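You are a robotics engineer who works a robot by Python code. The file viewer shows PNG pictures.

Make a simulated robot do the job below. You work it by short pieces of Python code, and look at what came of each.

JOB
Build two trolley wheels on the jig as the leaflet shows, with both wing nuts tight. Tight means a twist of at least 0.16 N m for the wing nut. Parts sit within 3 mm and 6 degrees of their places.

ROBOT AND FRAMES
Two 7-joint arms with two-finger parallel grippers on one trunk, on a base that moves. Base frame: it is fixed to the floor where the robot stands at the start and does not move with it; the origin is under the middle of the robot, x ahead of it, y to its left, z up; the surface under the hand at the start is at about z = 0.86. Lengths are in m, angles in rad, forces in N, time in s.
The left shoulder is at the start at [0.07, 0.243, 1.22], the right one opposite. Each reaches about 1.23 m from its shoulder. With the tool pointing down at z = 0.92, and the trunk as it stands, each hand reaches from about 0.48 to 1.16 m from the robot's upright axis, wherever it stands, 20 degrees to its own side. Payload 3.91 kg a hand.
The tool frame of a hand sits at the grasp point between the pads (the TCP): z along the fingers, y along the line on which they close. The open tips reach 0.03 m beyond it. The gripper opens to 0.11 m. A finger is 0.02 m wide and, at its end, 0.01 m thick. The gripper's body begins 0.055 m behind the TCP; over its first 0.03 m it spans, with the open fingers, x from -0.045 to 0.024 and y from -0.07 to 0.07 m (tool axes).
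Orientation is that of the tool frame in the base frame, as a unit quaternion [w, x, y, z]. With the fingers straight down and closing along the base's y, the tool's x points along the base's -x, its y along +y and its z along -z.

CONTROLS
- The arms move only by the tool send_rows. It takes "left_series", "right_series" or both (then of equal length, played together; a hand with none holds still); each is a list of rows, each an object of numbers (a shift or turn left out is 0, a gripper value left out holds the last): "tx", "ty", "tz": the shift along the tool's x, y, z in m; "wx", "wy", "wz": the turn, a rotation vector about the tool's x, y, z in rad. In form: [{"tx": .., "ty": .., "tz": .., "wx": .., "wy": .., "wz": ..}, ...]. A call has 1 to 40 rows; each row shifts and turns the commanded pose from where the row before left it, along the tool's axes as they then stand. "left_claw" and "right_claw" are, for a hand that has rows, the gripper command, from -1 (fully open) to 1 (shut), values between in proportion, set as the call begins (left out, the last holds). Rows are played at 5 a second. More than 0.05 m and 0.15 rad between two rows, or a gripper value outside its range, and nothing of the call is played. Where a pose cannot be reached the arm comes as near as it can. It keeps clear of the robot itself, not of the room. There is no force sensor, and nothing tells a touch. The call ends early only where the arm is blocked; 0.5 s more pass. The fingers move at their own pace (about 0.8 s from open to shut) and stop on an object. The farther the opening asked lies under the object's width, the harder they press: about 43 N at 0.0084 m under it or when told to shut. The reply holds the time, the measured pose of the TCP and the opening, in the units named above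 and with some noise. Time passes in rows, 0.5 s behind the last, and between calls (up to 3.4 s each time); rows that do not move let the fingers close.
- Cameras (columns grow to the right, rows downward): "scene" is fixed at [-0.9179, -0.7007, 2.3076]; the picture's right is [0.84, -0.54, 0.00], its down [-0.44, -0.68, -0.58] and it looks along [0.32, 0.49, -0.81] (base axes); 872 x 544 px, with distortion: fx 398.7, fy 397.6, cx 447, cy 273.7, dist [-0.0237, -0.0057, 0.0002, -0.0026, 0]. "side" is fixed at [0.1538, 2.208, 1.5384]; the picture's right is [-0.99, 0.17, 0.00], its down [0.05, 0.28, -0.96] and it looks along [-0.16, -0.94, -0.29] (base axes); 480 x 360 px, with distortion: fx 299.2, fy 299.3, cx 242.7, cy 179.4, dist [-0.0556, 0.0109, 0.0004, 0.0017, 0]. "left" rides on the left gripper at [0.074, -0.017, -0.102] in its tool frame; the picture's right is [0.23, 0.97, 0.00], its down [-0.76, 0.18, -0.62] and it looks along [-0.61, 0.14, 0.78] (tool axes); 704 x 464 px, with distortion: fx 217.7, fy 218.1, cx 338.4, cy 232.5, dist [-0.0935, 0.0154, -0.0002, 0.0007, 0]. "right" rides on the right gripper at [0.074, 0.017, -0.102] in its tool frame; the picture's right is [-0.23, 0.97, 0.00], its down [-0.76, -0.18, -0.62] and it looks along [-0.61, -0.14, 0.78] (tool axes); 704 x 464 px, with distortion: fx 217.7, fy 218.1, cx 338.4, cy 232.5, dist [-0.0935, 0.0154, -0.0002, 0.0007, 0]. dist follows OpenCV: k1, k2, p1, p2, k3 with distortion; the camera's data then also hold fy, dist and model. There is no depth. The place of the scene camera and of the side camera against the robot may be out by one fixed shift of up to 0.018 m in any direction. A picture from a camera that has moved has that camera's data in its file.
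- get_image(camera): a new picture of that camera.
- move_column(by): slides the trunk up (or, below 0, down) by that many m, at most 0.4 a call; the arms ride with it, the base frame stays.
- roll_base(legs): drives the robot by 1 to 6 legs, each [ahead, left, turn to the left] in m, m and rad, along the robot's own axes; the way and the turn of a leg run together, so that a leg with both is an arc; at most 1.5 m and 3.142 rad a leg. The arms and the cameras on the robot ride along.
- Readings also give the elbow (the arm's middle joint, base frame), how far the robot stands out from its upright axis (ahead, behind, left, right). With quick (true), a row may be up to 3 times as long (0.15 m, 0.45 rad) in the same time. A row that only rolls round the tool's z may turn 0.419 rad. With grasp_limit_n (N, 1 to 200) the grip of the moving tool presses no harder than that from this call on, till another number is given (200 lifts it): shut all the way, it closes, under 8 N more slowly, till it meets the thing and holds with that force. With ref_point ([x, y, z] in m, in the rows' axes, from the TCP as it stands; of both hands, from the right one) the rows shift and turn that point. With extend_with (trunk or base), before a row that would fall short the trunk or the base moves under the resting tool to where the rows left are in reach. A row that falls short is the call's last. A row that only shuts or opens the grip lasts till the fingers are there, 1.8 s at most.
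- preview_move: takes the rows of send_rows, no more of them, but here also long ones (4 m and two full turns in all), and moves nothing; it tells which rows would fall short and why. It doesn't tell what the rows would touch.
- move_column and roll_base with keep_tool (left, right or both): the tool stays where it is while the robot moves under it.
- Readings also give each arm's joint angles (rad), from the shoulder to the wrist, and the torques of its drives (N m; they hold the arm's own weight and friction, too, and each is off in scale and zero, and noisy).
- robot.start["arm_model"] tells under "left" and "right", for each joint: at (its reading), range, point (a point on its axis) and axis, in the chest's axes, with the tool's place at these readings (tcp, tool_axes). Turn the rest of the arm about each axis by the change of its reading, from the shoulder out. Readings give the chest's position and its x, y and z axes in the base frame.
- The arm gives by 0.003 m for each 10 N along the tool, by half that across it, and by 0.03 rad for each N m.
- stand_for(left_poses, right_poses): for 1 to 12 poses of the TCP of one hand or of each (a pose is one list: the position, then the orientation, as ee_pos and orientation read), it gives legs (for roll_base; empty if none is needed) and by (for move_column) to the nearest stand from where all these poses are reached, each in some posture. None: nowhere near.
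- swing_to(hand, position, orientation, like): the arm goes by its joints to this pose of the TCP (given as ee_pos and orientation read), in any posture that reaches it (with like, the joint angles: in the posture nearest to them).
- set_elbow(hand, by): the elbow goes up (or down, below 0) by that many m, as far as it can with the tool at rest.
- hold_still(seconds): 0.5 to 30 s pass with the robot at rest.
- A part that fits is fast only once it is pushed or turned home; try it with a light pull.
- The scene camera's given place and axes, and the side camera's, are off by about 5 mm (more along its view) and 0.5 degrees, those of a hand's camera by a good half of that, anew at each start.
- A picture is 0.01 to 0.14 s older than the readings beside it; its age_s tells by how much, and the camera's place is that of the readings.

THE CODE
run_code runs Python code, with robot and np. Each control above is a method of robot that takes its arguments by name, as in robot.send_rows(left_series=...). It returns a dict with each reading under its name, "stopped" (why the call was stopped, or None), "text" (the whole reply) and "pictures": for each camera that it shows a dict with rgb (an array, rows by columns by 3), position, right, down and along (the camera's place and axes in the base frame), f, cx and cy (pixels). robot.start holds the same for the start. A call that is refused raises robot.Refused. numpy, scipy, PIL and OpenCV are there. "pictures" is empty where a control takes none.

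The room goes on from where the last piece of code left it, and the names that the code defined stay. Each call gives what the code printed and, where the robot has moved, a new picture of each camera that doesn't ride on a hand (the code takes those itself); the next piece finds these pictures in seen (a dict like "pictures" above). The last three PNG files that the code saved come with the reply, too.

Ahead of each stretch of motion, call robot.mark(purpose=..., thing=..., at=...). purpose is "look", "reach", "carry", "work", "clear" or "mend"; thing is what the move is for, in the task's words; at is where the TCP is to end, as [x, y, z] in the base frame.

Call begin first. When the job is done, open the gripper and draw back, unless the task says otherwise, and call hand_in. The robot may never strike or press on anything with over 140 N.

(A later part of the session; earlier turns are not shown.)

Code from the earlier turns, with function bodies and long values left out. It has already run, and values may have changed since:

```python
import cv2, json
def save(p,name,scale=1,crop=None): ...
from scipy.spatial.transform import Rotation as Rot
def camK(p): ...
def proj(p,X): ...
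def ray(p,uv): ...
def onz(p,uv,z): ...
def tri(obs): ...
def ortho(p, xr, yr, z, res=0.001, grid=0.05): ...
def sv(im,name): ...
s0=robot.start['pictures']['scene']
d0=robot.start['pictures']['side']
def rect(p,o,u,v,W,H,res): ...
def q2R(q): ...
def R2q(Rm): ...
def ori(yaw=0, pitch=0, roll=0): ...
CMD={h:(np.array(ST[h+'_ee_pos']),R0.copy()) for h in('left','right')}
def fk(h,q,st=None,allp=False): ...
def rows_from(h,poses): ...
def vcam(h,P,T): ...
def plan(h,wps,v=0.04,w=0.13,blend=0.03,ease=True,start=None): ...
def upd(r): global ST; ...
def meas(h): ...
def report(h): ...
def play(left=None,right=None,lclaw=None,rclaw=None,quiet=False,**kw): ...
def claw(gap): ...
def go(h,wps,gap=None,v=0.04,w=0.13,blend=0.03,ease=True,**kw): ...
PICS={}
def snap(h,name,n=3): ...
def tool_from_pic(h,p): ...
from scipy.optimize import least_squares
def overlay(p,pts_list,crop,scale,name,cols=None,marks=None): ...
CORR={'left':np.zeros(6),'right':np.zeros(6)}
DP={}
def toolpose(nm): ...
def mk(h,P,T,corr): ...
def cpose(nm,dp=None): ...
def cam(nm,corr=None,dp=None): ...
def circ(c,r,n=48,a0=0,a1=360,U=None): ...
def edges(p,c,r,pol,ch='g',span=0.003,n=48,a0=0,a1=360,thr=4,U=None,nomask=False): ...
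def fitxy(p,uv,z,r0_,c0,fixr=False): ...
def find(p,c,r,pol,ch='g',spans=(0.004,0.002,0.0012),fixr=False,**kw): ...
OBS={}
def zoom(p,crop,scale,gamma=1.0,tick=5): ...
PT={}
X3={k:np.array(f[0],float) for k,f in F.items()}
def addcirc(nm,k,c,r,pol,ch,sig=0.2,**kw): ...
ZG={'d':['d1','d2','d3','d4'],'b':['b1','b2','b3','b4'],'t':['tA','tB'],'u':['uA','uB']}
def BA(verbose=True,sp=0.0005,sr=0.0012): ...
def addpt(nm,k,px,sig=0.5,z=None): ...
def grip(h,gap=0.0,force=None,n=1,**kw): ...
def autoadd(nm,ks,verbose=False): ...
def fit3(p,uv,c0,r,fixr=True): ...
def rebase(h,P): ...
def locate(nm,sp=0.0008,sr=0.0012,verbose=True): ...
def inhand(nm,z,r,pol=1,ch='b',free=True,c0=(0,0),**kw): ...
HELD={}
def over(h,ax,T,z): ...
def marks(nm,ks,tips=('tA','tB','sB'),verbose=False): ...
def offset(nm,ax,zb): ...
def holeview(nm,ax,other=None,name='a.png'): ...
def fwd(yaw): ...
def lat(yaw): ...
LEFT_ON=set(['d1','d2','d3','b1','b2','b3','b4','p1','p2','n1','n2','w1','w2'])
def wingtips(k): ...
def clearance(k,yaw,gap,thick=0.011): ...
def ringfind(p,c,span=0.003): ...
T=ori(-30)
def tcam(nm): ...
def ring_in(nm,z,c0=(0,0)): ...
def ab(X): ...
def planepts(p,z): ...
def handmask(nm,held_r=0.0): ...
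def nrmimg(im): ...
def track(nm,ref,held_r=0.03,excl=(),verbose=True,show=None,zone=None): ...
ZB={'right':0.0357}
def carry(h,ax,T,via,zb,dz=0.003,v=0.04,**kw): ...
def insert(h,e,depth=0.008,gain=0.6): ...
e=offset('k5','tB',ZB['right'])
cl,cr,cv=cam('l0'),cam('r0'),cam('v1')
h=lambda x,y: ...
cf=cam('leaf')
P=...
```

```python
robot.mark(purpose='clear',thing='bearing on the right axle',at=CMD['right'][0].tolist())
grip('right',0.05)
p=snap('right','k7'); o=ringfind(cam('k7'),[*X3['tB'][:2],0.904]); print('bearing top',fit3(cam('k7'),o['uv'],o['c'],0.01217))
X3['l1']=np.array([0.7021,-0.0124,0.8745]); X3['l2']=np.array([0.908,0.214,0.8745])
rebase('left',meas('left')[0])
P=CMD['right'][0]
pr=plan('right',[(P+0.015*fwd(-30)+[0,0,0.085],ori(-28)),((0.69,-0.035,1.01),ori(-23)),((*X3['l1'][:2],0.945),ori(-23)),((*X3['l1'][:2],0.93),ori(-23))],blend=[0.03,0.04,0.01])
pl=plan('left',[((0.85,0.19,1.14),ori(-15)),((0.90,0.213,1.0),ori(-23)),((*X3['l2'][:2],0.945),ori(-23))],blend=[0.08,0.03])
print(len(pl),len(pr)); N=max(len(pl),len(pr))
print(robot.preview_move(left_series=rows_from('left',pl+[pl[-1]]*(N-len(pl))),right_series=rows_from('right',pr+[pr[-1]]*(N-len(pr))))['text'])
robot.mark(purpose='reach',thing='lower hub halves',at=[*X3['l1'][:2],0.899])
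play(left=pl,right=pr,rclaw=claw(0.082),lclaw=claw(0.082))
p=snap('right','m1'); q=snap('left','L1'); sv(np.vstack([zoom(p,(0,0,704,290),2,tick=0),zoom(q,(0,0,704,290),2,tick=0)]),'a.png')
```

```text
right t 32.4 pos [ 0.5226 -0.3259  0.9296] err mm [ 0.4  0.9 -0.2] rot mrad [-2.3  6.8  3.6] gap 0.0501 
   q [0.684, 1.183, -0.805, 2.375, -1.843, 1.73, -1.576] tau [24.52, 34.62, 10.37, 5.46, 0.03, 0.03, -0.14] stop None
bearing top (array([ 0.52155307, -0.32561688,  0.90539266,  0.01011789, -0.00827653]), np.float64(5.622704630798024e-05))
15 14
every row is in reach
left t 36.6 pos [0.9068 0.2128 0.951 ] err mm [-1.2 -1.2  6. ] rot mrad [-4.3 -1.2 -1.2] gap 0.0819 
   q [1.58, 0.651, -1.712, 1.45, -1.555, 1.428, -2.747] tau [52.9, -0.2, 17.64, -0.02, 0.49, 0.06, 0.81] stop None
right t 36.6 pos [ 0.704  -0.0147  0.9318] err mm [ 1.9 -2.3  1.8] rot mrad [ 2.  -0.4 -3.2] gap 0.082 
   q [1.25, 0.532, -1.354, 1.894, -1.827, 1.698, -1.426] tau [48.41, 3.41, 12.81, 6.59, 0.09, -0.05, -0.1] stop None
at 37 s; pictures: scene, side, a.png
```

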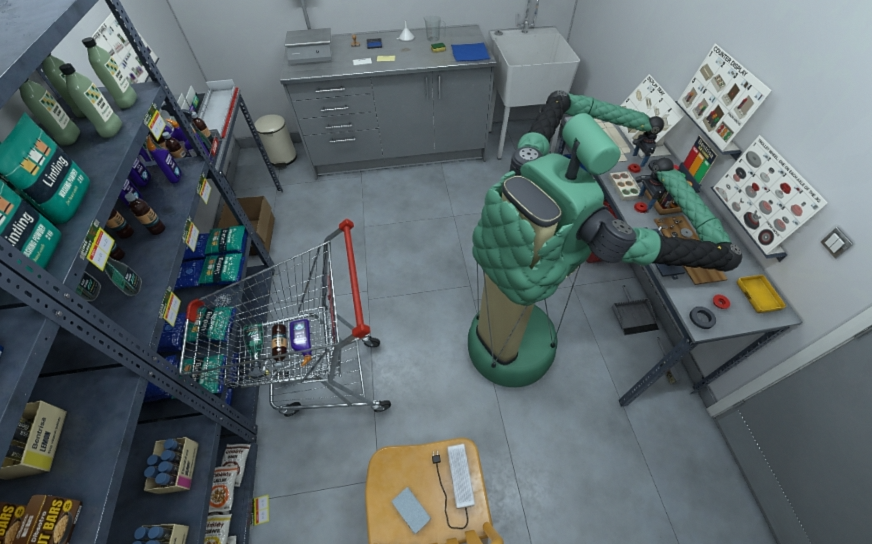

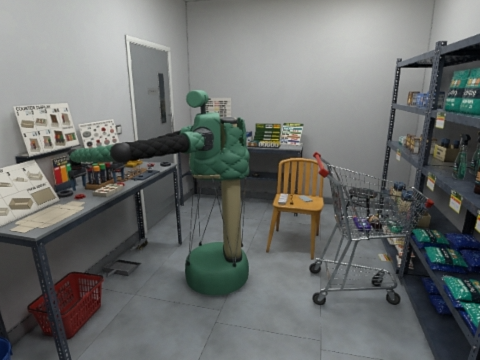

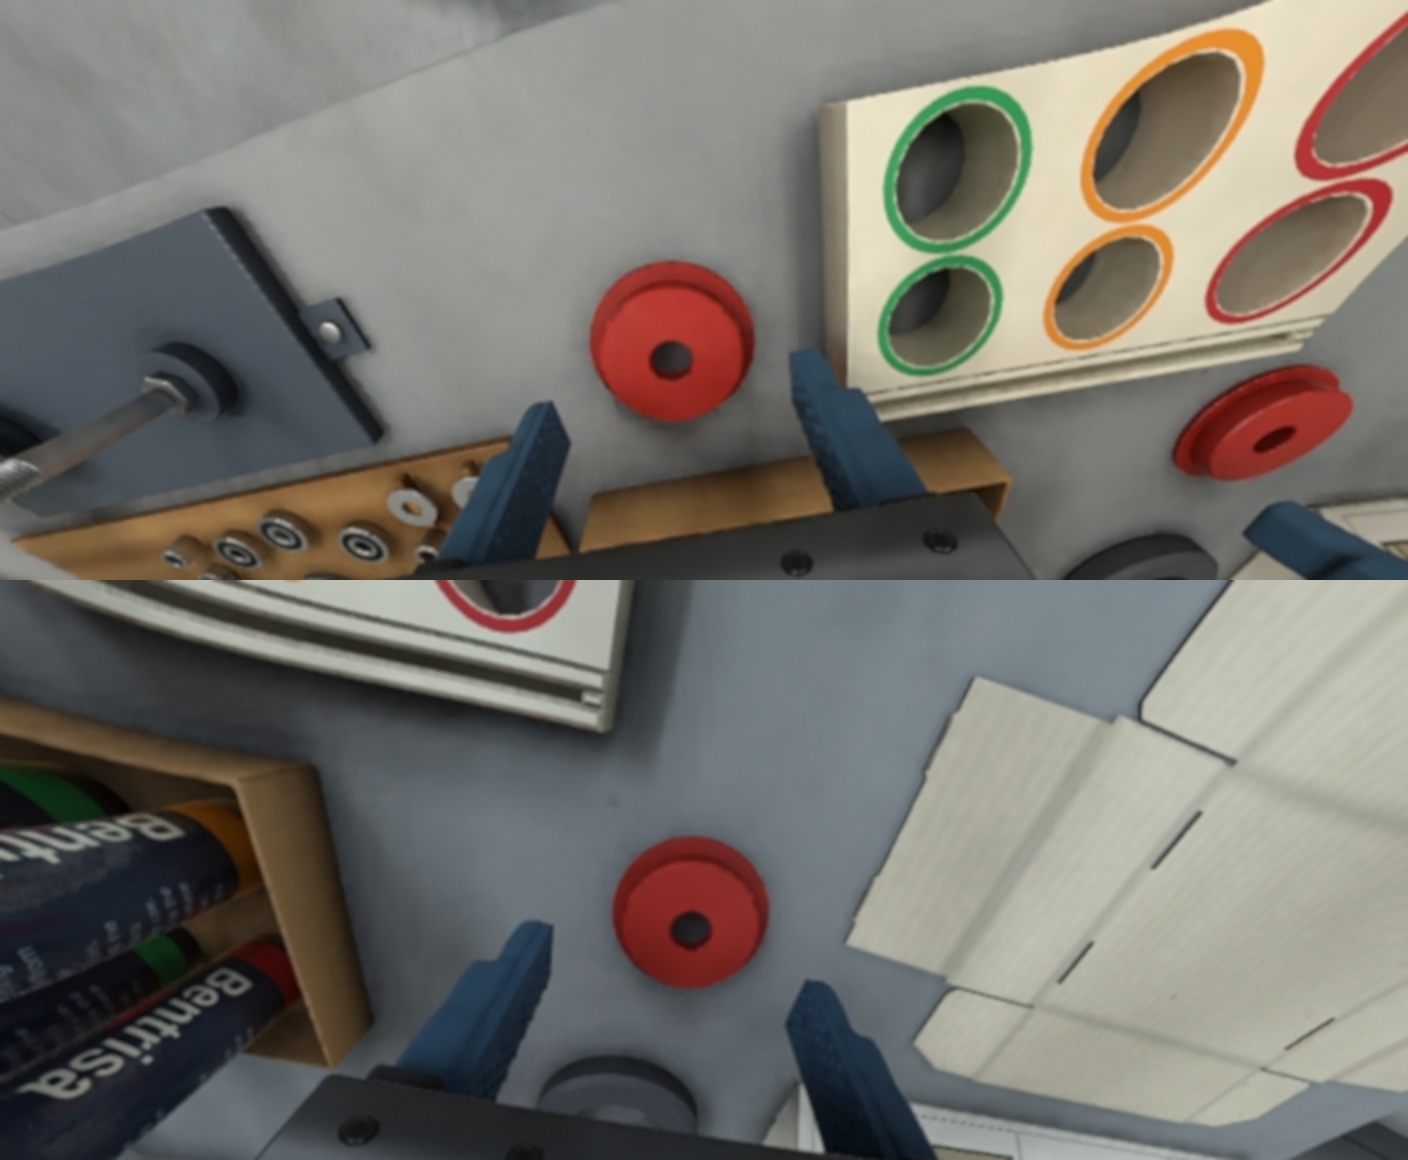

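```python
autoadd('m1',['b1','b2','b3'],True)
for k in('b1','b2','b3'):
    o=ringfind(cam('m1'),X3[k]); 
    if o: print(k,np.round((o['c']-X3[k])*1e3,1),o['rms'],o['n']); PT['m1',k]=(proj(cam('m1'),o['c']),0.3)
for nm,k in(('m1','l1'),('L1','l2'),('m1','l2'),('l0','l1'),('v1','l1'),('r0','l1'),('l0','l2')):
    c=cam(nm); o=addcirc(nm,k,X3[k],0.0085,-1,'r',spans=(0.004,0.002,0.0015),n=32,nomask=True,sig=0.25 if nm in('m1','L1') else 0.5,thr=2); print(nm,k,o and (np.round(o['c'],4),round(o['r'],4),round(o['rms']*1e3,2),o['n']))
ZG['l']=['l1','l2']
BA()
c=cam('m1'); ov=[]
for k in('l1','l2'): ov+=[proj(c,circ(X3[k],0.03)),proj(c,circ([*X3[k][:2],0.8635],0.0345)),proj(c,circ(X3[k],0.0085,24))]
a=overlay(c,ov,(285,120,385,220),7,None,cols=[(0,255,0),(0,255,255),(255,255,0)]*2); b=overlay(c,ov,(580,160,690,260),7,None,cols=[(0,255,0),(0,255,255),(255,255,0)]*2); sv(np.hstack([a,b]),'a.png')
```

```text
b1 [ 0.7 -1.3  0. ] 0.00018794962233041317 42
b2 [ 0.3 -0.5  0. ] 0.0001846837653676948 43
b3 [ 0.3 -0.6  0. ] 0.0003368882630370208 44
m1 l1 (array([ 0.7023, -0.0135,  0.8745]), np.float64(0.0084), 0.08, 24)
L1 l2 (array([0.9126, 0.2175, 0.8745]), np.float64(0.0082), 0.16, 26)
m1 l2 (array([0.9114, 0.2163, 0.8745]), np.float64(0.0084), 0.24, 29)
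l0 l1 (array([ 0.7018, -0.013 ,  0.8745]), np.float64(0.0075), 0.2, 28)
v1 l1 (array([ 0.701 , -0.0135,  0.8745]), np.float64(0.0083), 0.24, 27)
r0 l1 (array([ 0.701 , -0.0142,  0.8745]), np.float64(0.0076), 0.27, 28)
l0 l2 (array([0.9104, 0.2176, 0.8745]), np.float64(0.0065), 0.24, 31)
L1 dp [-0.2 -0.1 -0.1 -0.   0.1  0. ] rms px 0.03 {}
c1 dp [-0.4 -0.2  0.3 -0.2 -0.1  0.4] rms px 0.08 {}
g1c dp [-0.2 -0.4 -0.5 -0.2  0.1 -0.1] rms px 0.19 {'b1': [-0.1, 0.5]}
g1o dp [ 0.  -0.1  0.5  0.6 -0.1 -0.7] rms px 0.21 {}
g2 dp [ 0.7  0.4  0.   0.1 -0.1 -0.4] rms px 0.25 {'c1': [-0.2, -0.8]}
g3 dp [-0.1  0.8 -0.6  0.  -0.2 -0.1] rms px 0.06 {}
h1 dp [ 0.5 -0.3  0.5 -0.  -0.8 -0.5] rms px 0.25 {}
h2 dp [-0.1  0.3 -0.1  0.2  0.2  0.2] rms px 0.04 {}
h3 dp [ 0.3 -0.2  0.2 -0.  -0.3 -0.2] rms px 0.05 {}
l0 dp [ 0.1 -0.3 -0.1 -0.2 -0.2  0. ] rms px 0.18 {'w1': [-0.1, -0.6]}
m1 dp [-0.1  0.4 -0.   0.4 -0.2  0.5] rms px 0.09 {}
r0 dp [-0.   0.1 -0.2 -0.   0.2  1.1] rms px 0.20 {'c1': [0.3, 0.6], 'c2': [0.5, 0.3]}
v1 dp [-0.6  0.4  0.3  0.1  0.7  0.1] rms px 0.25 {'c2': [-0.6, -0.3], 'w1': [0.6, 0.0], 'w2': [0.9, 0.3]}
v2 dp [ 0.1 -0.8 -0.1 -1.  -0.1 -1.1] rms px 0.21 {'b1': [0.6, 0.7]}
right corr [ 1.56  1.94 -0.08  1.4  -4.93 -9.22] finger res [[-0.4, -0.0], [0.7, 1.3], [-0.2, -0.6], [-0.5, 0.3], [0.0, -0.1], [0.8, 1.1], [-0.7, -0.7], [0.5, -0.1]]
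left corr [-3.76  1.19  6.3   1.75 -4.19  0.67] finger res [[0.4, -0.7], [-0.0, 1.2], [0.4, -0.8], [-1.1, 0.9]]
sd corr [0.29 0.23 0.35 1.07 1.58 1.02 0.44 0.37 0.41 1.83 2.14 1.68]
b1 [ 0.688  -0.23    0.8744] [0.3 0.3 0.4]
b2 [ 0.6525 -0.2664  0.8746] [0.3 0.3 0.4]
b3 [ 0.6417 -0.3144  0.8745] [0.3 0.3 0.4]
b4 [ 0.5734 -0.4503  0.8746] [0.3 0.3 0.4]
c1 [ 0.5346 -0.4723  0.8635] [0.4 0.4 0.8]
c2 [ 0.693  -0.1036  0.8636] [0.7 0.8 0.8]
c3 [ 0.6822 -0.5352  0.8636] [0.7 0.7 0.8]
d1 [ 0.748  -0.2543  0.8728] [0.4 0.4 0.5]
d2 [ 0.7092 -0.3117  0.8728] [0.4 0.3 0.5]
d3 [ 0.6876 -0.3941  0.8728] [0.3 0.3 0.5]
d4 [ 0.6427 -0.4516  0.8728] [0.3 0.3 0.5]
d4b [ 0.6734 -0.4656  0.8728] [0.3 0.4 0.5]
l1 [ 0.7022 -0.0131  0.8743] [0.4 0.4 0.6]
l2 [0.9124 0.2174 0.8742] [0.6 0.5 0.7]
n1 [ 0.6438 -0.3653  0.875 ] [0.4 0.4 0.8]
n2 [ 0.7654 -0.1824  0.875 ] [0.7 0.7 0.8]
p1 [ 0.6168 -0.3491  0.88  ] [0.5 0.5 0.8]
p2 [ 0.7136 -0.1922  0.88  ] [0.6 0.7 0.8]
sB [ 0.4911 -0.3952  0.8643] [0.3 0.3 0.9]
tA [ 0.5782 -0.1945  0.9624] [0.4 0.6 0.7]
tB [ 0.5214 -0.3267  0.9624] [0.3 0.3 0.7]
uA [ 0.8121 -0.4424  0.8718] [0.6 0.7 0.7]
uB [ 0.5478 -0.5934  0.8718] [0.4 0.5 0.7]
w1 [ 0.6867 -0.1726  0.8763] [0.5 0.7 0.7]
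w2 [ 0.7028 -0.1356  0.8763] [0.6 0.7 0.7]
at 37 s; pictures: a.png
```

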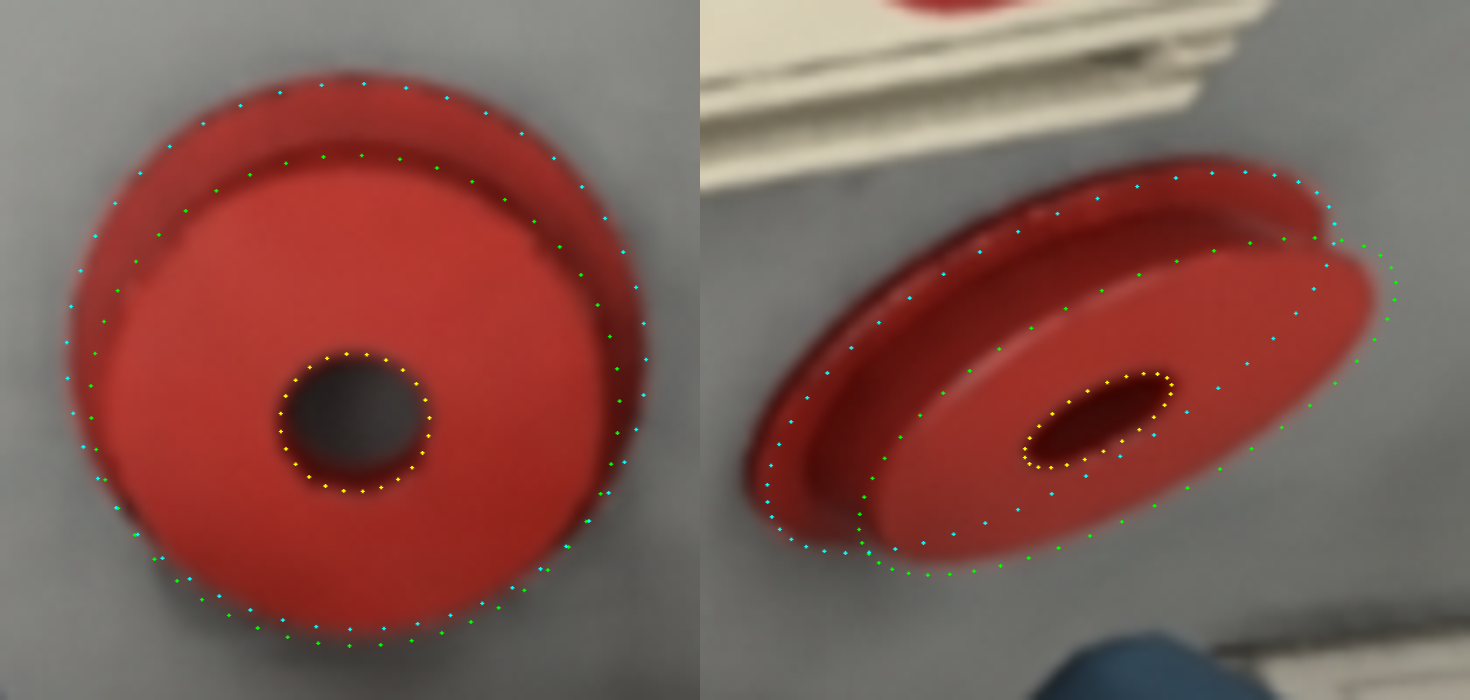

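```python
def recal(ref,items,ax):
    es=[]
    for nm,c,zb,hr in items:
        P,T=track(nm,ref,hr,verbose=False); es.append((P+T@np.array([c[0],c[1],zb])-X3[ax])[:2])
    print('on-axle offsets mm',np.round(np.array(es)*1e3,2).tolist()); m=np.mean(es,0); DP[ref][:2]-=m*len(es)/(len(es)+0.5)
cd=inhand('g4',0.0263,0.028)['c']; cb=ring_in('k3',0.0267)['c']
recal('h2',[('h3',cd,0.0335,0.03),('k5',cb,0.0357,0.018)],'tB')
T=ori(-23); tgt=np.array([*X3['l1'][:2],0.8985])
go('right',[(tgt,T)],v=0.01)
p=snap('right','m2'); o=inhand('m2',0.8992-0.8743,0.0085,-1,'r',n=32,nomask=True,thr=2)
assert abs(o['c'][0])<0.003 and abs(o['c'][1])<0.005 and abs(meas('right')[0][2]-tgt[2])<0.0025
grip('right',0,25)
p=snap('right','m3'); print(toolpose('m3')[0]); o=inhand('m3',toolpose('m3')[0][2]-0.8743,0.0085,-1,'r',n=32,nomask=True,thr=2)
overlay(p,[o['uv']],(260,130,410,270),5,'a.png');
```

```text
in hand [-0.21 -0.38 26.3 ] r 28.07 rms 0.11 56 | free [-0.1  -0.35 26.17] tilt deg [-0.3  0. ]
ring in hand [ 0.31 -0.35 26.7 ] r 12.24 rms 0.05 48 | free [ 1.02 -0.17 25.5 ] tilt [ 0.7 -0.1]
on-axle offsets mm [[0.02, -0.07], [0.52, -0.18]]
right t 37.8 pos [ 0.7024 -0.0145  0.9002] err mm [ 0.2 -1.4  1.7] rot mrad [ 0.   0.  -3.2] gap 0.082 
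   q [1.22, 0.534, -1.379, 1.885, -1.864, 1.667, -1.435] tau [47.4, 5.31, 12.28, 6.28, -0.04, -0.09, -0.15] stop None
in hand [ 1.45  0.99 24.9 ] r 8.5 rms 0.11 27 | free [ 1.23  0.93 25.35] tilt deg [ 0.3 -1.9]
right t 39.5 pos [ 0.702  -0.0145  0.9001] err mm [-0.2 -1.4  1.6] rot mrad [ 2.4  1.6 -3.2] gap 0.0563 
   q [1.218, 0.534, -1.377, 1.885, -1.862, 1.665, -1.435] tau [48.38, 3.98, 11.54, 6.66, -0.03, -0.02, -0.2] stop None
[ 0.7025608  -0.01402875  0.90000475]
in hand [ 0.99 -0.26 25.7 ] r 8.46 rms 0.09 26 | free [ 0.58 -0.36 26.46] tilt deg [ 0.2 -0.5]
at 39 s; pictures: scene, side, a.png
```

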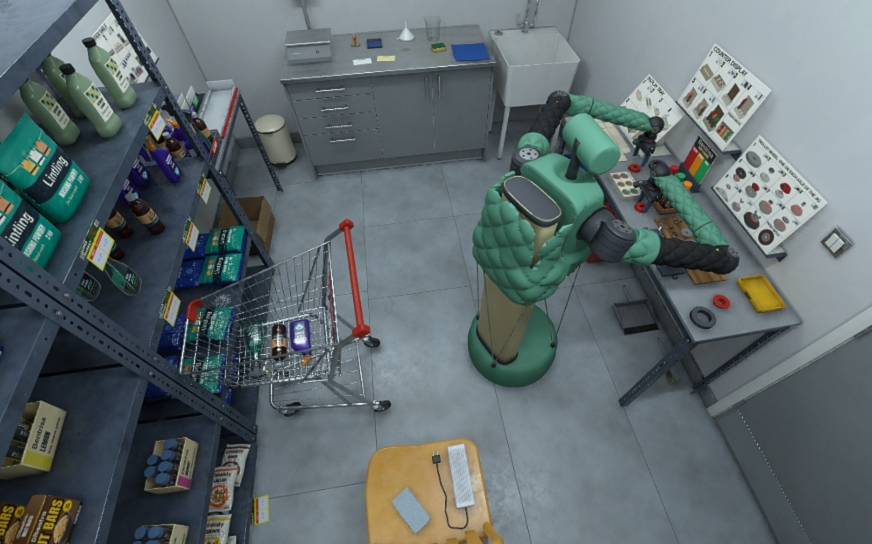

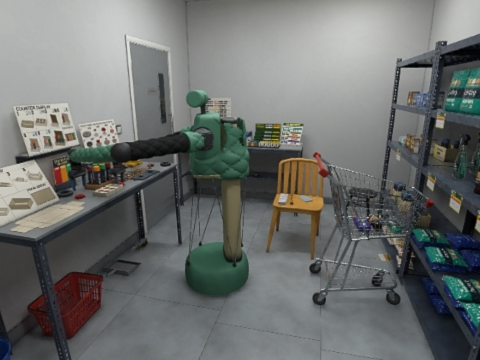

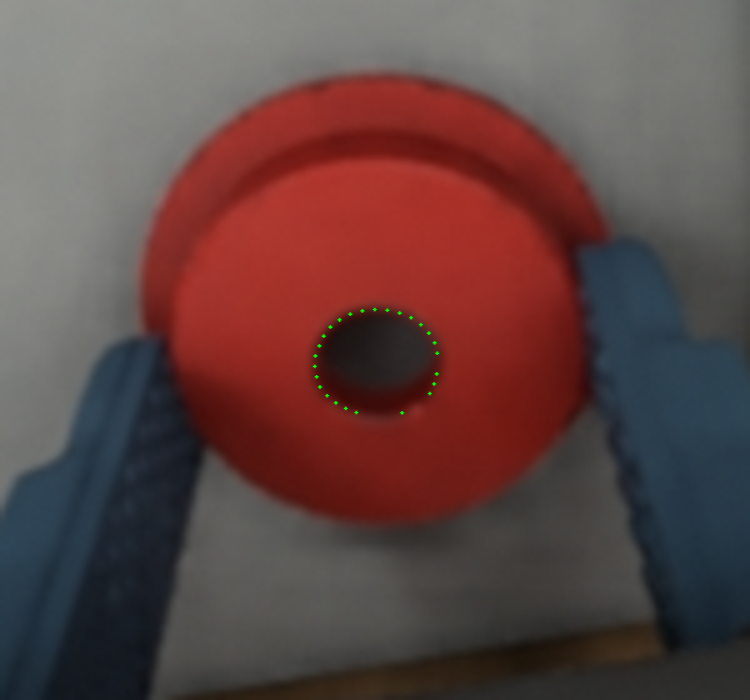

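```python
o2=inhand('m3',0.0257,0.0283,1,'r',n=72,thr=2,spans=(0.002,0.0012))
HELD['right']=(o['c']+o2['c'])/2; ZB['right']=0.0417
T=ori(-30); P=CMD['right'][0]
robot.mark(purpose='carry',thing='lower hub half onto the right axle',at=[0.521,-0.327,0.937])
H=over('right','tB',T,0.9625+0.0417)
poses=plan('right',[(P+[-0.01,0,0.125],ori(-23)),(H+[0,0,0.025],T),(H+[0,0,0.004],T)],blend=[0.035,0.018])
poses+=plan('right',[(over('right','tB',T,0.9045+0.0417+0.003),T)],v=0.012,start=poses[-1])
play(right=poses)
p=snap('right','m4'); track('m4','k7',0.036,excl=[('tB',0.03,0.88,0.91)]); e=offset('m4','tB',0.0417)
c=cam('m4'); overlay(c,[proj(c,circ([*X3['tB'][:2],cpose('m4')[0][2]-0.0257],0.005,24)),OBS.get(('m4','trk'),np.zeros((0,2)))],(200,100,480,280),5,'a.png');
```

```text
in hand [ 1.41  0.09 25.7 ] r 28.34 rms 0.19 68 | free [ 1.37 -0.06 25.89] tilt deg [-0.6  1. ]
right t 44.4 pos [ 0.5226 -0.3272  0.9488] err mm [ 0.2  0.1 -0.4] rot mrad [ 4.9  2.8 -2.2] gap 0.0568 
   q [1.162, 1.281, -1.306, 2.382, -1.747, 1.56, -1.531] tau [25.59, 19.32, 9.75, 4.15, -0.05, -0.05, -0.01] stop None
m4 tracked 23 inl 15 med px 0.44 dp [ -0.5  -0.   -0.1  -0.1 -14.2  -0.1] -> [ 0.5217 -0.3268  0.9496]
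part bottom minus axle tip, mm [ -0.31   0.54 -54.59]
at 44 s; pictures: scene, side, a.png
```

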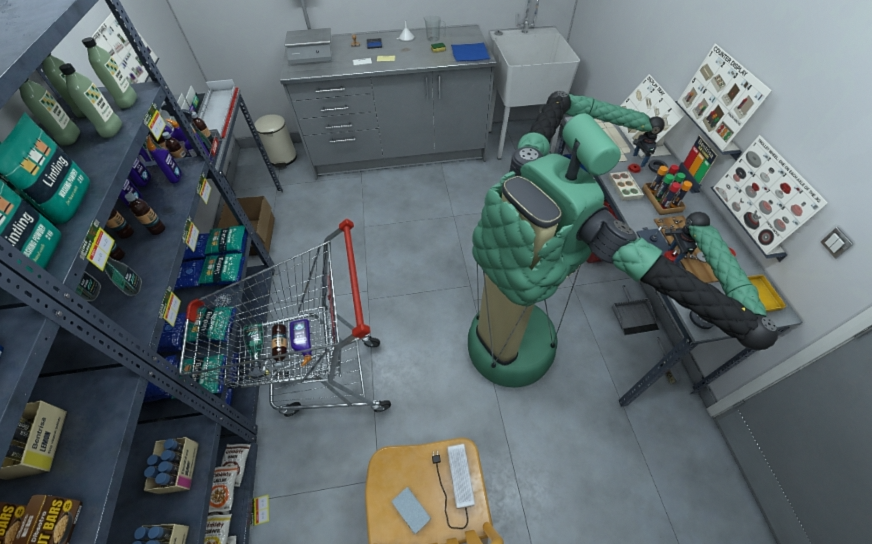

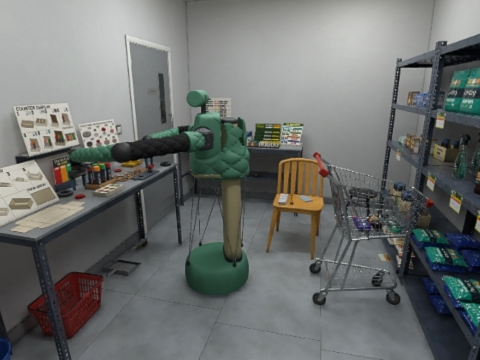

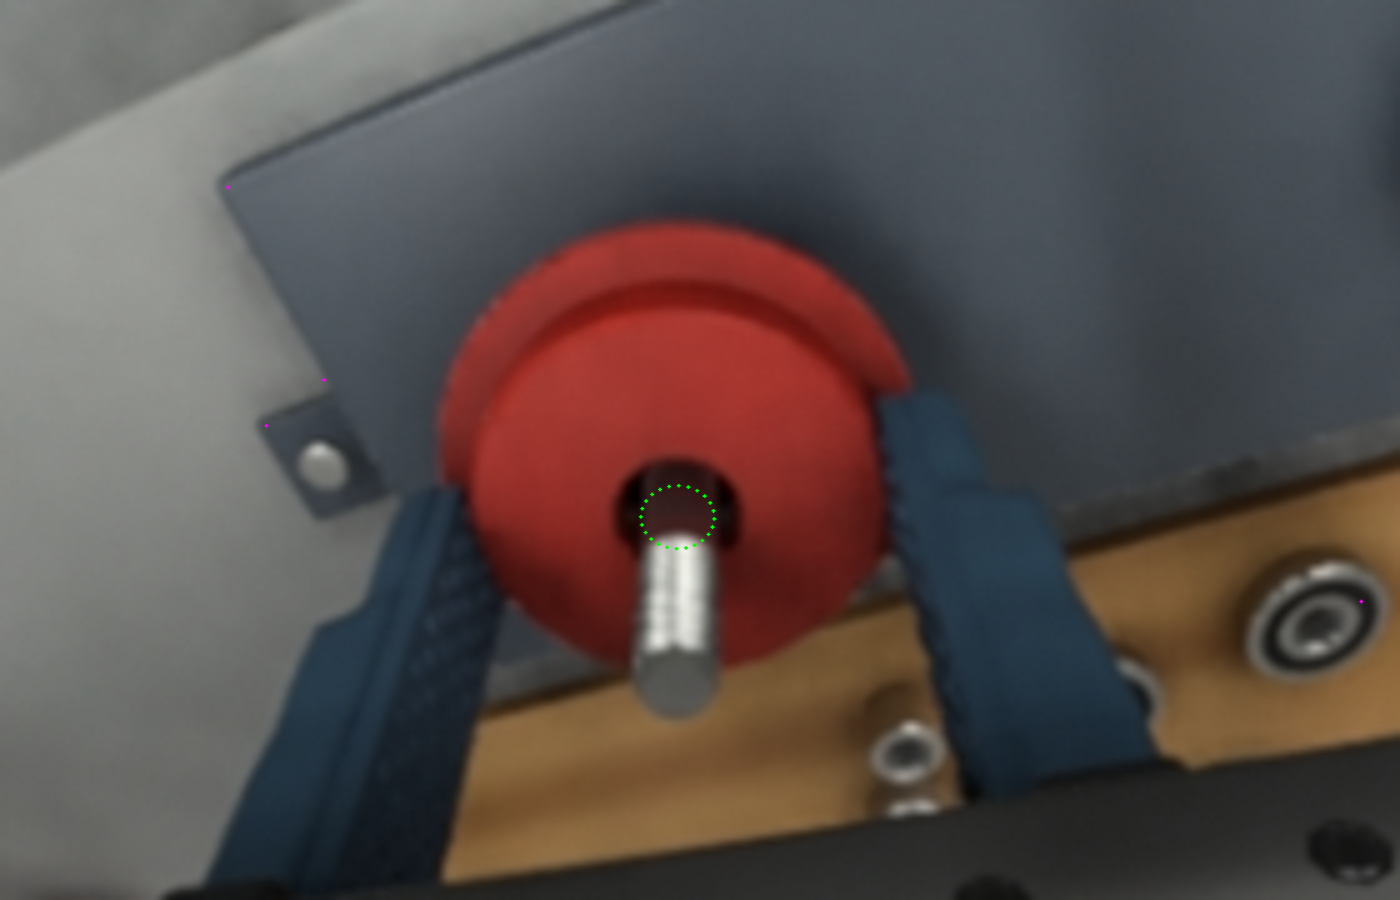

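```python
DP['m4']=np.zeros(6)
P=CMD['right'][0]
play(right=[(np.array([P[0],P[1]-0.0002,z]),T) for z in(0.9455,0.9415,0.9385,0.9368)])
p=snap('right','m5'); print(toolpose('m5')[0]); o2=inhand('m5',0.0257,0.0283,1,'r',n=72,thr=2,spans=(0.002,0.0012))
sv(zoom(p,(200,100,480,280),4,tick=0),'a.png')
```

```text
right t 45.5 pos [ 0.5212 -0.3276  0.9378] err mm [-1.2 -0.1  1. ] rot mrad [ 4.9  2.8 -2.2] gap 0.0568 
   q [1.145, 1.281, -1.314, 2.375, -1.768, 1.546, -1.534] tau [25.21, 19.91, 9.32, 3.76, -0.09, -0.1, -0.17] stop None
[ 0.52142208 -0.32713751  0.93829096]
in hand [ 1.51  0.14 25.7 ] r 28.46 rms 0.2 59 | free [ 1.95  0.24 24.97] tilt deg [-0.1  0.1]
at 45 s; pictures: scene, side, a.png
```

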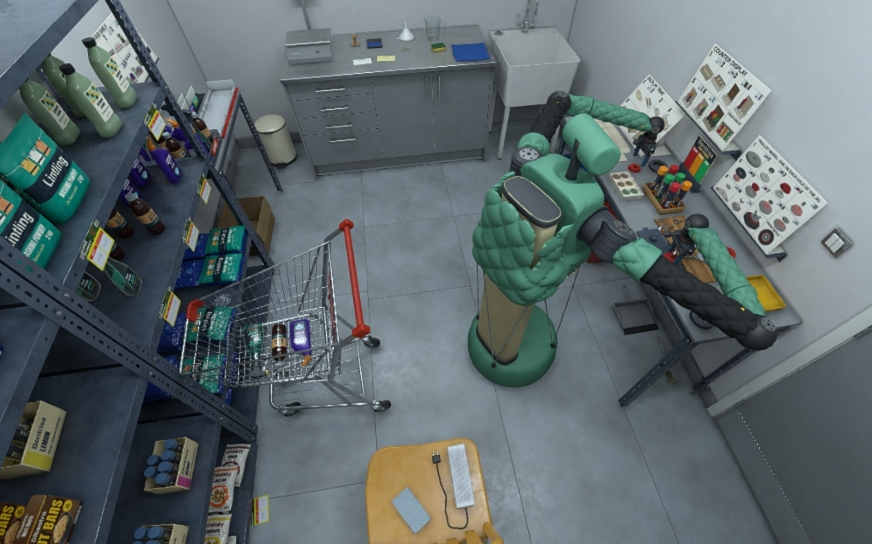

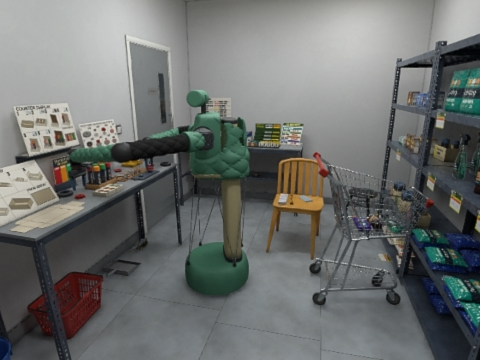

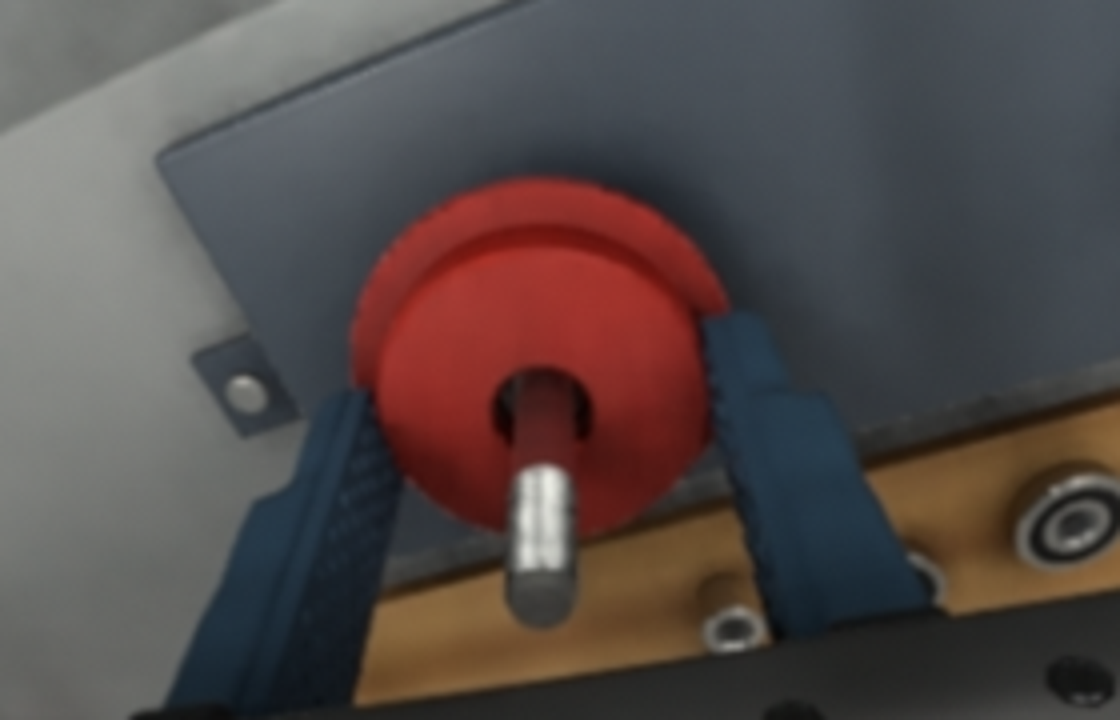

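```python
P=CMD['right'][0]
robot.mark(purpose='work',thing='press lower hub half home',at=[0.522,-0.327,0.936])
play(right=[(np.array([P[0],P[1],z]),T) for z in(0.9348,0.9328)])
p=snap('right','m6'); print(toolpose('m6')[0]); o2=inhand('m6',0.0257,0.0283,1,'r',n=72,thr=2,spans=(0.002,0.0012))
```

```text
right t 46.0 pos [ 0.5213 -0.3274  0.9377] err mm [-1.1  0.1  4.9] rot mrad [ 1.   3.9 -0.3] gap 0.0566 
   q [1.145, 1.278, -1.314, 2.374, -1.768, 1.55, -1.534] tau [21.29, 17.24, 7.83, 3.05, -0.28, -0.51, -0.14] stop None
[ 0.52201056 -0.3274554   0.93864485]
in hand [ 1.47  0.13 25.7 ] r 28.47 rms 0.18 57 | free [ 1.84  0.19 25.12] tilt deg [-0.3  0.2]
at 46 s; pictures: scene, side
```

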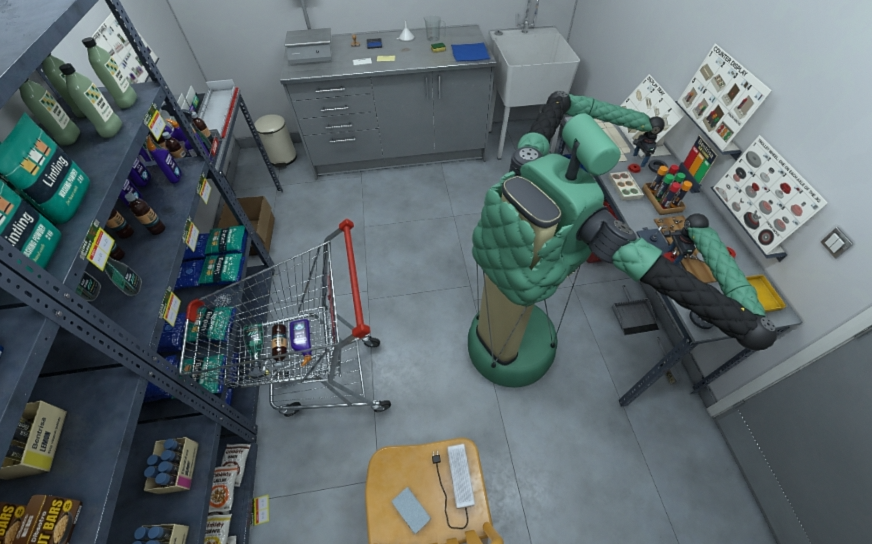

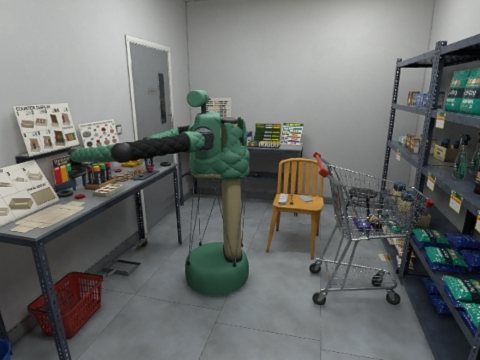

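```python
def clear(h,gap,yaw,thing,up=0.03,out=0.035,zfix=0.0,side=0.0):
    P,T=CMD[h]; P=P+[0,0,zfix]; E=P+out*fwd(yaw)+side*lat(yaw)+[0,0,up]
    robot.mark(purpose='clear',thing=thing,at=E.tolist())
    poses=[(P,T),(P,T)]+plan(h,[(P+[0,0,up*0.7],T),(E,T)],v=0.025,blend=0.015,start=(P,T))
    return play(**{h:poses,h[0]+'claw':claw(gap)})
clear('right',0.07,-30,'lower hub half on the right axle',zfix=0.004)
p=snap('right','m7')
print(clearance('p1',-30,0.026))
robot.mark(purpose='reach',thing='first spacer',at=[*X3['p1'][:2],0.9065])
go('right',[((*X3['p1'][:2],0.955),T),((*X3['p1'][:2],0.93),T)],gap=0.027,v=0.025,blend=0.02)
p=snap('right','p1a'); c=cam('p1a'); o=find(c,X3['p1'],0.008,1,'b',spans=(0.003,0.0015,0.001),n=36); print(toolpose('p1a')[0],np.round((o['c']-X3['p1'])*1e3,2),o['r'],o['rms'],o['n'])
a=overlay(c,[o['uv']],(200,20,480,260),3,None); b=zoom(PICS['m7'],(200,20,480,260),3,tick=0); sv(np.hstack([b,a]),'a.png')
```

```text
right t 47.8 pos [ 0.554  -0.3438  0.9677] err mm [1.2 1.2 0.9] rot mrad [ 3.5  5.3 -0.3] gap 0.0705 
   q [1.183, 1.272, -1.271, 2.314, -1.705, 1.592, -1.593] tau [26.22, 19.78, 11.28, 3.85, 0.0, -0.09, -0.04] stop None
(np.float64(0.003475162090171329), 'b3')
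right t 49.3 pos [ 0.6186 -0.351   0.9322] err mm [ 1.8 -1.9  2.2] rot mrad [ 4.9  2.8 -2.2] gap 0.0344 
   q [1.15, 1.196, -1.279, 2.162, -1.756, 1.562, -1.672] tau [31.79, 18.51, 11.58, 4.11, -0.04, -0.12, -0.12] stop None
[ 0.61856783 -0.35068258  0.93288797] [ 1.29 -1.18  0.  ] 0.00816055121556091 0.00012257967872765217 34
at 49 s; pictures: scene, side, a.png
```

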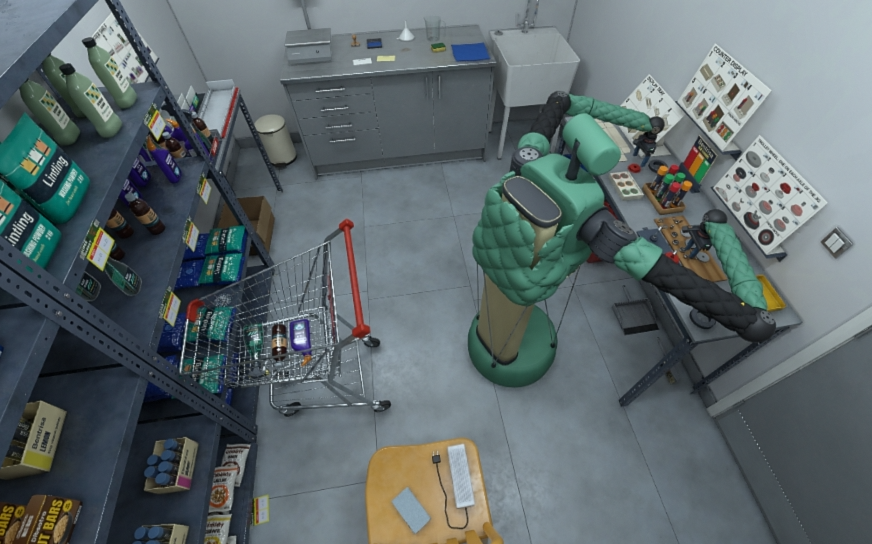

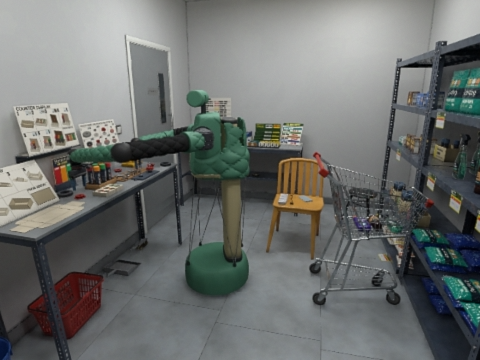

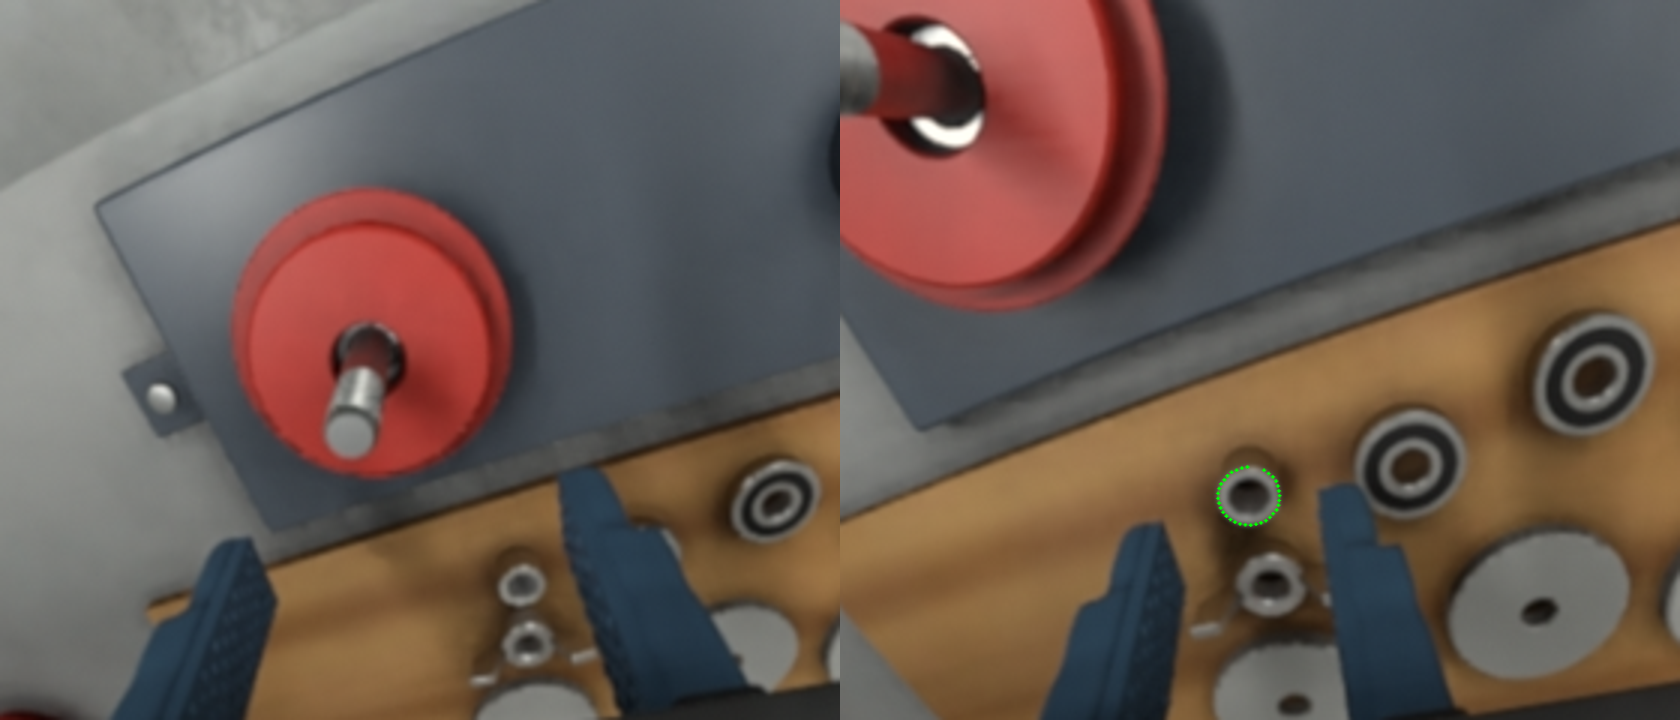

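```python
tgt=np.array([*X3['p1'][:2],0.906])+[0.0005,-0.0005,0]
go('right',[(tgt,T)],v=0.008)
p=snap('right','p1b'); z=toolpose('p1b')[0][2]; o=inhand('p1b',z-0.880,0.008,1,'b',n=36,spans=(0.003,0.0015,0.001),nomask=True)
assert abs(o['c'][0])<0.003 and abs(o['c'][1])<0.003 and abs(meas('right')[0][2]-tgt[2])<0.0025
grip('right',0,15)
p=snap('right','p1c'); z=toolpose('p1c')[0][2]; print(z); o=inhand('p1c',z-0.880,0.008,1,'b',n=36,spans=(0.002,0.0015,0.001),nomask=True); o2=inhand('p1c',z-0.880,0.0054,-1,'b',n=36,spans=(0.002,0.0015,0.001),nomask=True)
a=overlay(p,[o['uv'],o2['uv']],(295,160,375,240),8,None); sv(np.hstack([zoom(PICS['p1b'],(295,160,375,240),8,tick=0),a]),'a.png')
```

```text
right t 50.8 pos [ 0.6173 -0.3497  0.9066] err mm [-0.  -0.1  0.6] rot mrad [ 3.   3.3 -0.3] gap 0.0271 
   q [1.154, 1.194, -1.328, 2.15, -1.78, 1.525, -1.674] tau [30.68, 19.86, 11.27, 5.44, -0.12, -0.17, -0.21] stop None
in hand [ 1.23 -0.07 27.44] r 8.26 rms 0.15 34 | free [ 2.57  0.29 25.02] tilt deg [-3.6  0.2]
right t 52.3 pos [ 0.6178 -0.3506  0.9071] err mm [ 0.5 -1.   1.1] rot mrad [ 3.   3.3 -0.3] gap 0.0154 
   q [1.152, 1.194, -1.328, 2.152, -1.78, 1.524, -1.674] tau [30.23, 19.7, 11.38, 6.15, -0.07, -0.17, 0.02] stop None
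0.9079701113266254
in hand [ 0.93 -0.53 27.97] r 8.18 rms 0.33 26 | free [ 0.88 -0.6  28.02] tilt deg [-5.1  5. ]
in hand [ 0.57  0.1  27.97] r 5.1 rms 0.18 23 | free [-1.13 -0.42 30.95] tilt deg [2.7 3.1]
at 52 s; pictures: scene, side, a.png
```

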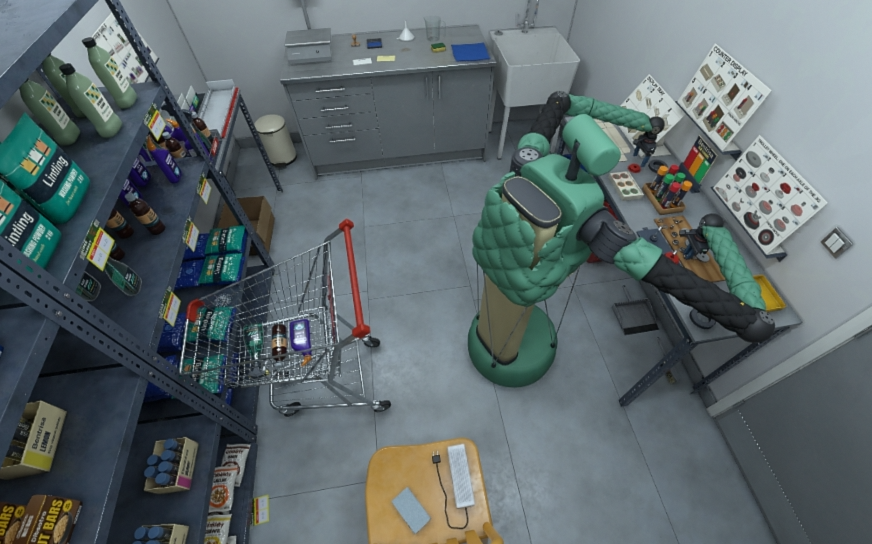

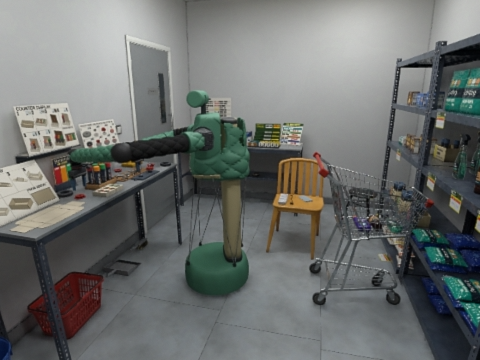

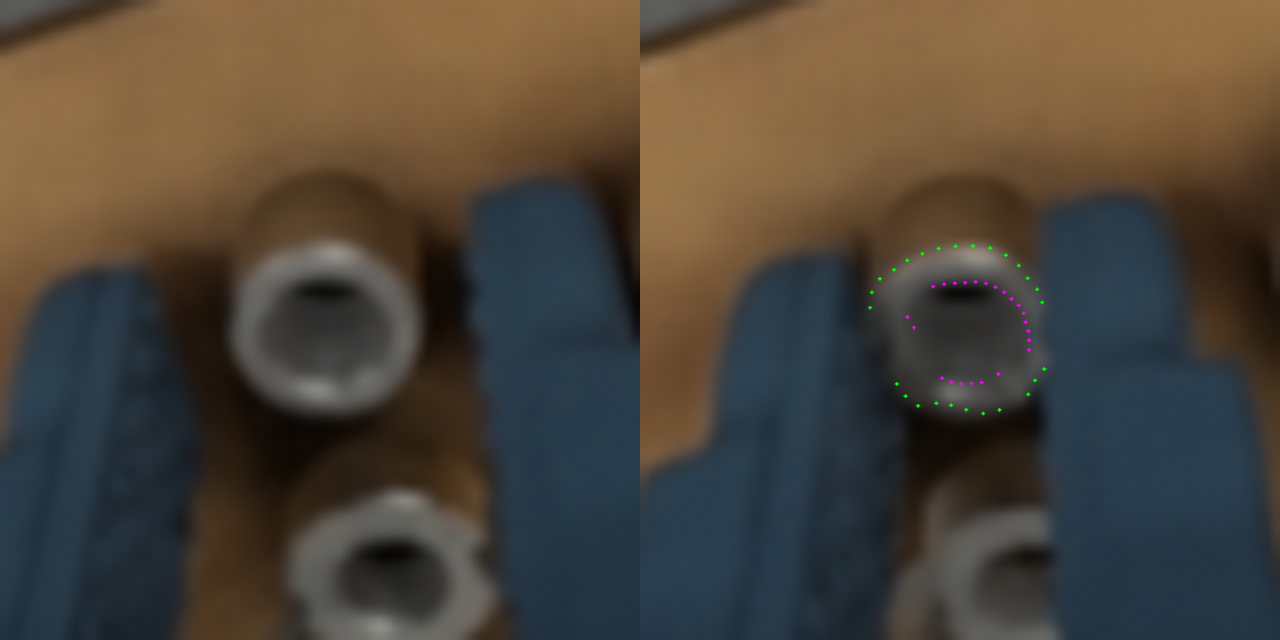

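```python
import inspect
def track(nm,ref,held_r=0.03,excl=(),verbose=True,zone=None):
    cr=cam(ref); mr=handmask(ref,0.036); mc=handmask(nm,held_r); d=np.zeros(6)
    for it in range(2):
        cc=cam(nm,dp=d); Xs=[];us=[]
        for z,box in zone or ((0.870,(0.53,0.672,-0.185,0.15)),(0.8655,(0.672,0.85,-0.245,0.195))):
            X=planepts(cc,z); uv=proj(cr,X).astype(np.float32); w=cv2.remap(cr['rgb'],uv[...,0],uv[...,1],cv2.INTER_CUBIC)
            bad=cv2.remap(mr,uv[...,0],uv[...,1],cv2.INTER_NEAREST,borderValue=1)|mc; bad[:2]=1; bad[:,:2]=1; bad[:,-2:]=1
            for cm in(cc,cr):
                for k,r_,z0,z1 in [('tA',0.007,0.87,0.965),('tB',0.007,0.87,0.965)]+list(excl):
                    q=proj(cm,np.r_[circ([*X3[k][:2],z0],r_,12),circ([*X3[k][:2],z1],r_,12)])
                    if q.min()<-2000: continue
                    mm=np.zeros_like(mc); cv2.fillConvexPoly(mm,cv2.convexHull(np.round(q).astype(np.int32)),1)
                    bad|= mm if cm is cc else cv2.remap(mm,uv[...,0],uv[...,1],cv2.INTER_NEAREST)
            A=ab(X); ok=((A[...,0]>box[0])&(A[...,0]<box[1])&(A[...,1]>box[2])&(A[...,1]<box[3])&(cv2.dilate(bad,np.ones((13,13),np.uint8))==0)).astype(np.uint8)
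            g0=nrmimg(w); g1=nrmimg(PICS[nm]['rgb'])
            pts=cv2.goodFeaturesToTrack(g0,40,0.04,7,mask=ok,blockSize=7)
            if pts is None: continue
            q,st,er=cv2.calcOpticalFlowPyrLK(g0,g1,pts,None,winSize=(13,13),maxLevel=1,criteria=(3,40,0.005))
            for a,b,s_,e_ in zip(pts[:,0],q[:,0],st[:,0],er[:,0]):
                if s_ and e_<9 and np.linalg.norm(a-b)<5: Xs.append(X[int(round(a[1])),int(round(a[0]))]); us.append(b)
        if len(Xs)<5: print('track: too few',len(Xs)); DP[nm]=np.zeros(6); return cpose(nm)
        Xs=np.array(Xs); us=np.array(us); P0,T0=toolpose(nm); h=PICS[nm]['hand']
        er=lambda x:proj(mk(h,P0+x[:3],Rot.from_rotvec(x[3:]).as_matrix()@T0,CORR[h]),Xs)-us
        for sc in(2.0,1.0,0.5,0.5):
            wt=1/np.sqrt(1+(np.linalg.norm(er(d),axis=1)/sc)**2)
            d=least_squares(lambda x:np.r_[(er(x)*wt[:,None]/0.35).ravel(),x[:3]/0.001,x[3:]/0.0015],d,x_scale=1e-3).x
    DP[nm]=d; res=np.linalg.norm(er(d),axis=1); OBS[nm,'trk']=us[res<0.6]
    if verbose: print(nm,'tracked',len(Xs),'inl',int((res<0.6).sum()),'med px %.2f'%np.median(res),'dp',np.round(d*1e3,1),'->',np.round(cpose(nm)[0],4))
    return cpose(nm)
LEFT_ON.discard('p1')
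HELD['right']=np.array([0.001,-0.0003,0.0275]); ZB['right']=0.0435
robot.mark(purpose='carry',thing='spacer onto the right axle',at=[0.521,-0.327,0.9485])
P=CMD['right'][0]
carry('right','tB',T,[(P+[0,0,0.085],T)],ZB['right'])
p=snap('right','p1d'); o=inhand('p1d',0.0275,0.008,1,'b',n=36,spans=(0.002,0.0015,0.001),nomask=True); track('p1d','h2',0.012,excl=[('tB',0.036,0.89,0.915)]); e=offset('p1d','tB',ZB['right']); holeview('p1d','tB')
```

```text
right t 54.5 pos [ 0.5235 -0.3276  1.0121] err mm [ 1.1 -0.6  3.2] rot mrad [ 3.   3.3 -0.3] gap 0.0154 
   q [1.26, 1.283, -1.251, 2.391, -1.618, 1.642, -1.525] tau [26.48, 14.8, 10.02, 2.3, 0.01, 0.03, -0.2] stop None
in hand [ 1.7  -0.68 27.5 ] r 7.54 rms 0.25 17 | free [-3.12 -2.26 36.14] tilt deg [-0.5 -7.6]
p1d tracked 28 inl 25 med px 0.25 dp [-0.3  0.  -0.1 -0.6 -2.4  0.4] -> [ 0.5233 -0.327   1.0117]
part bottom minus axle tip, mm [0.77 0.3  5.76]
at 55 s; pictures: scene, side, a.png
```

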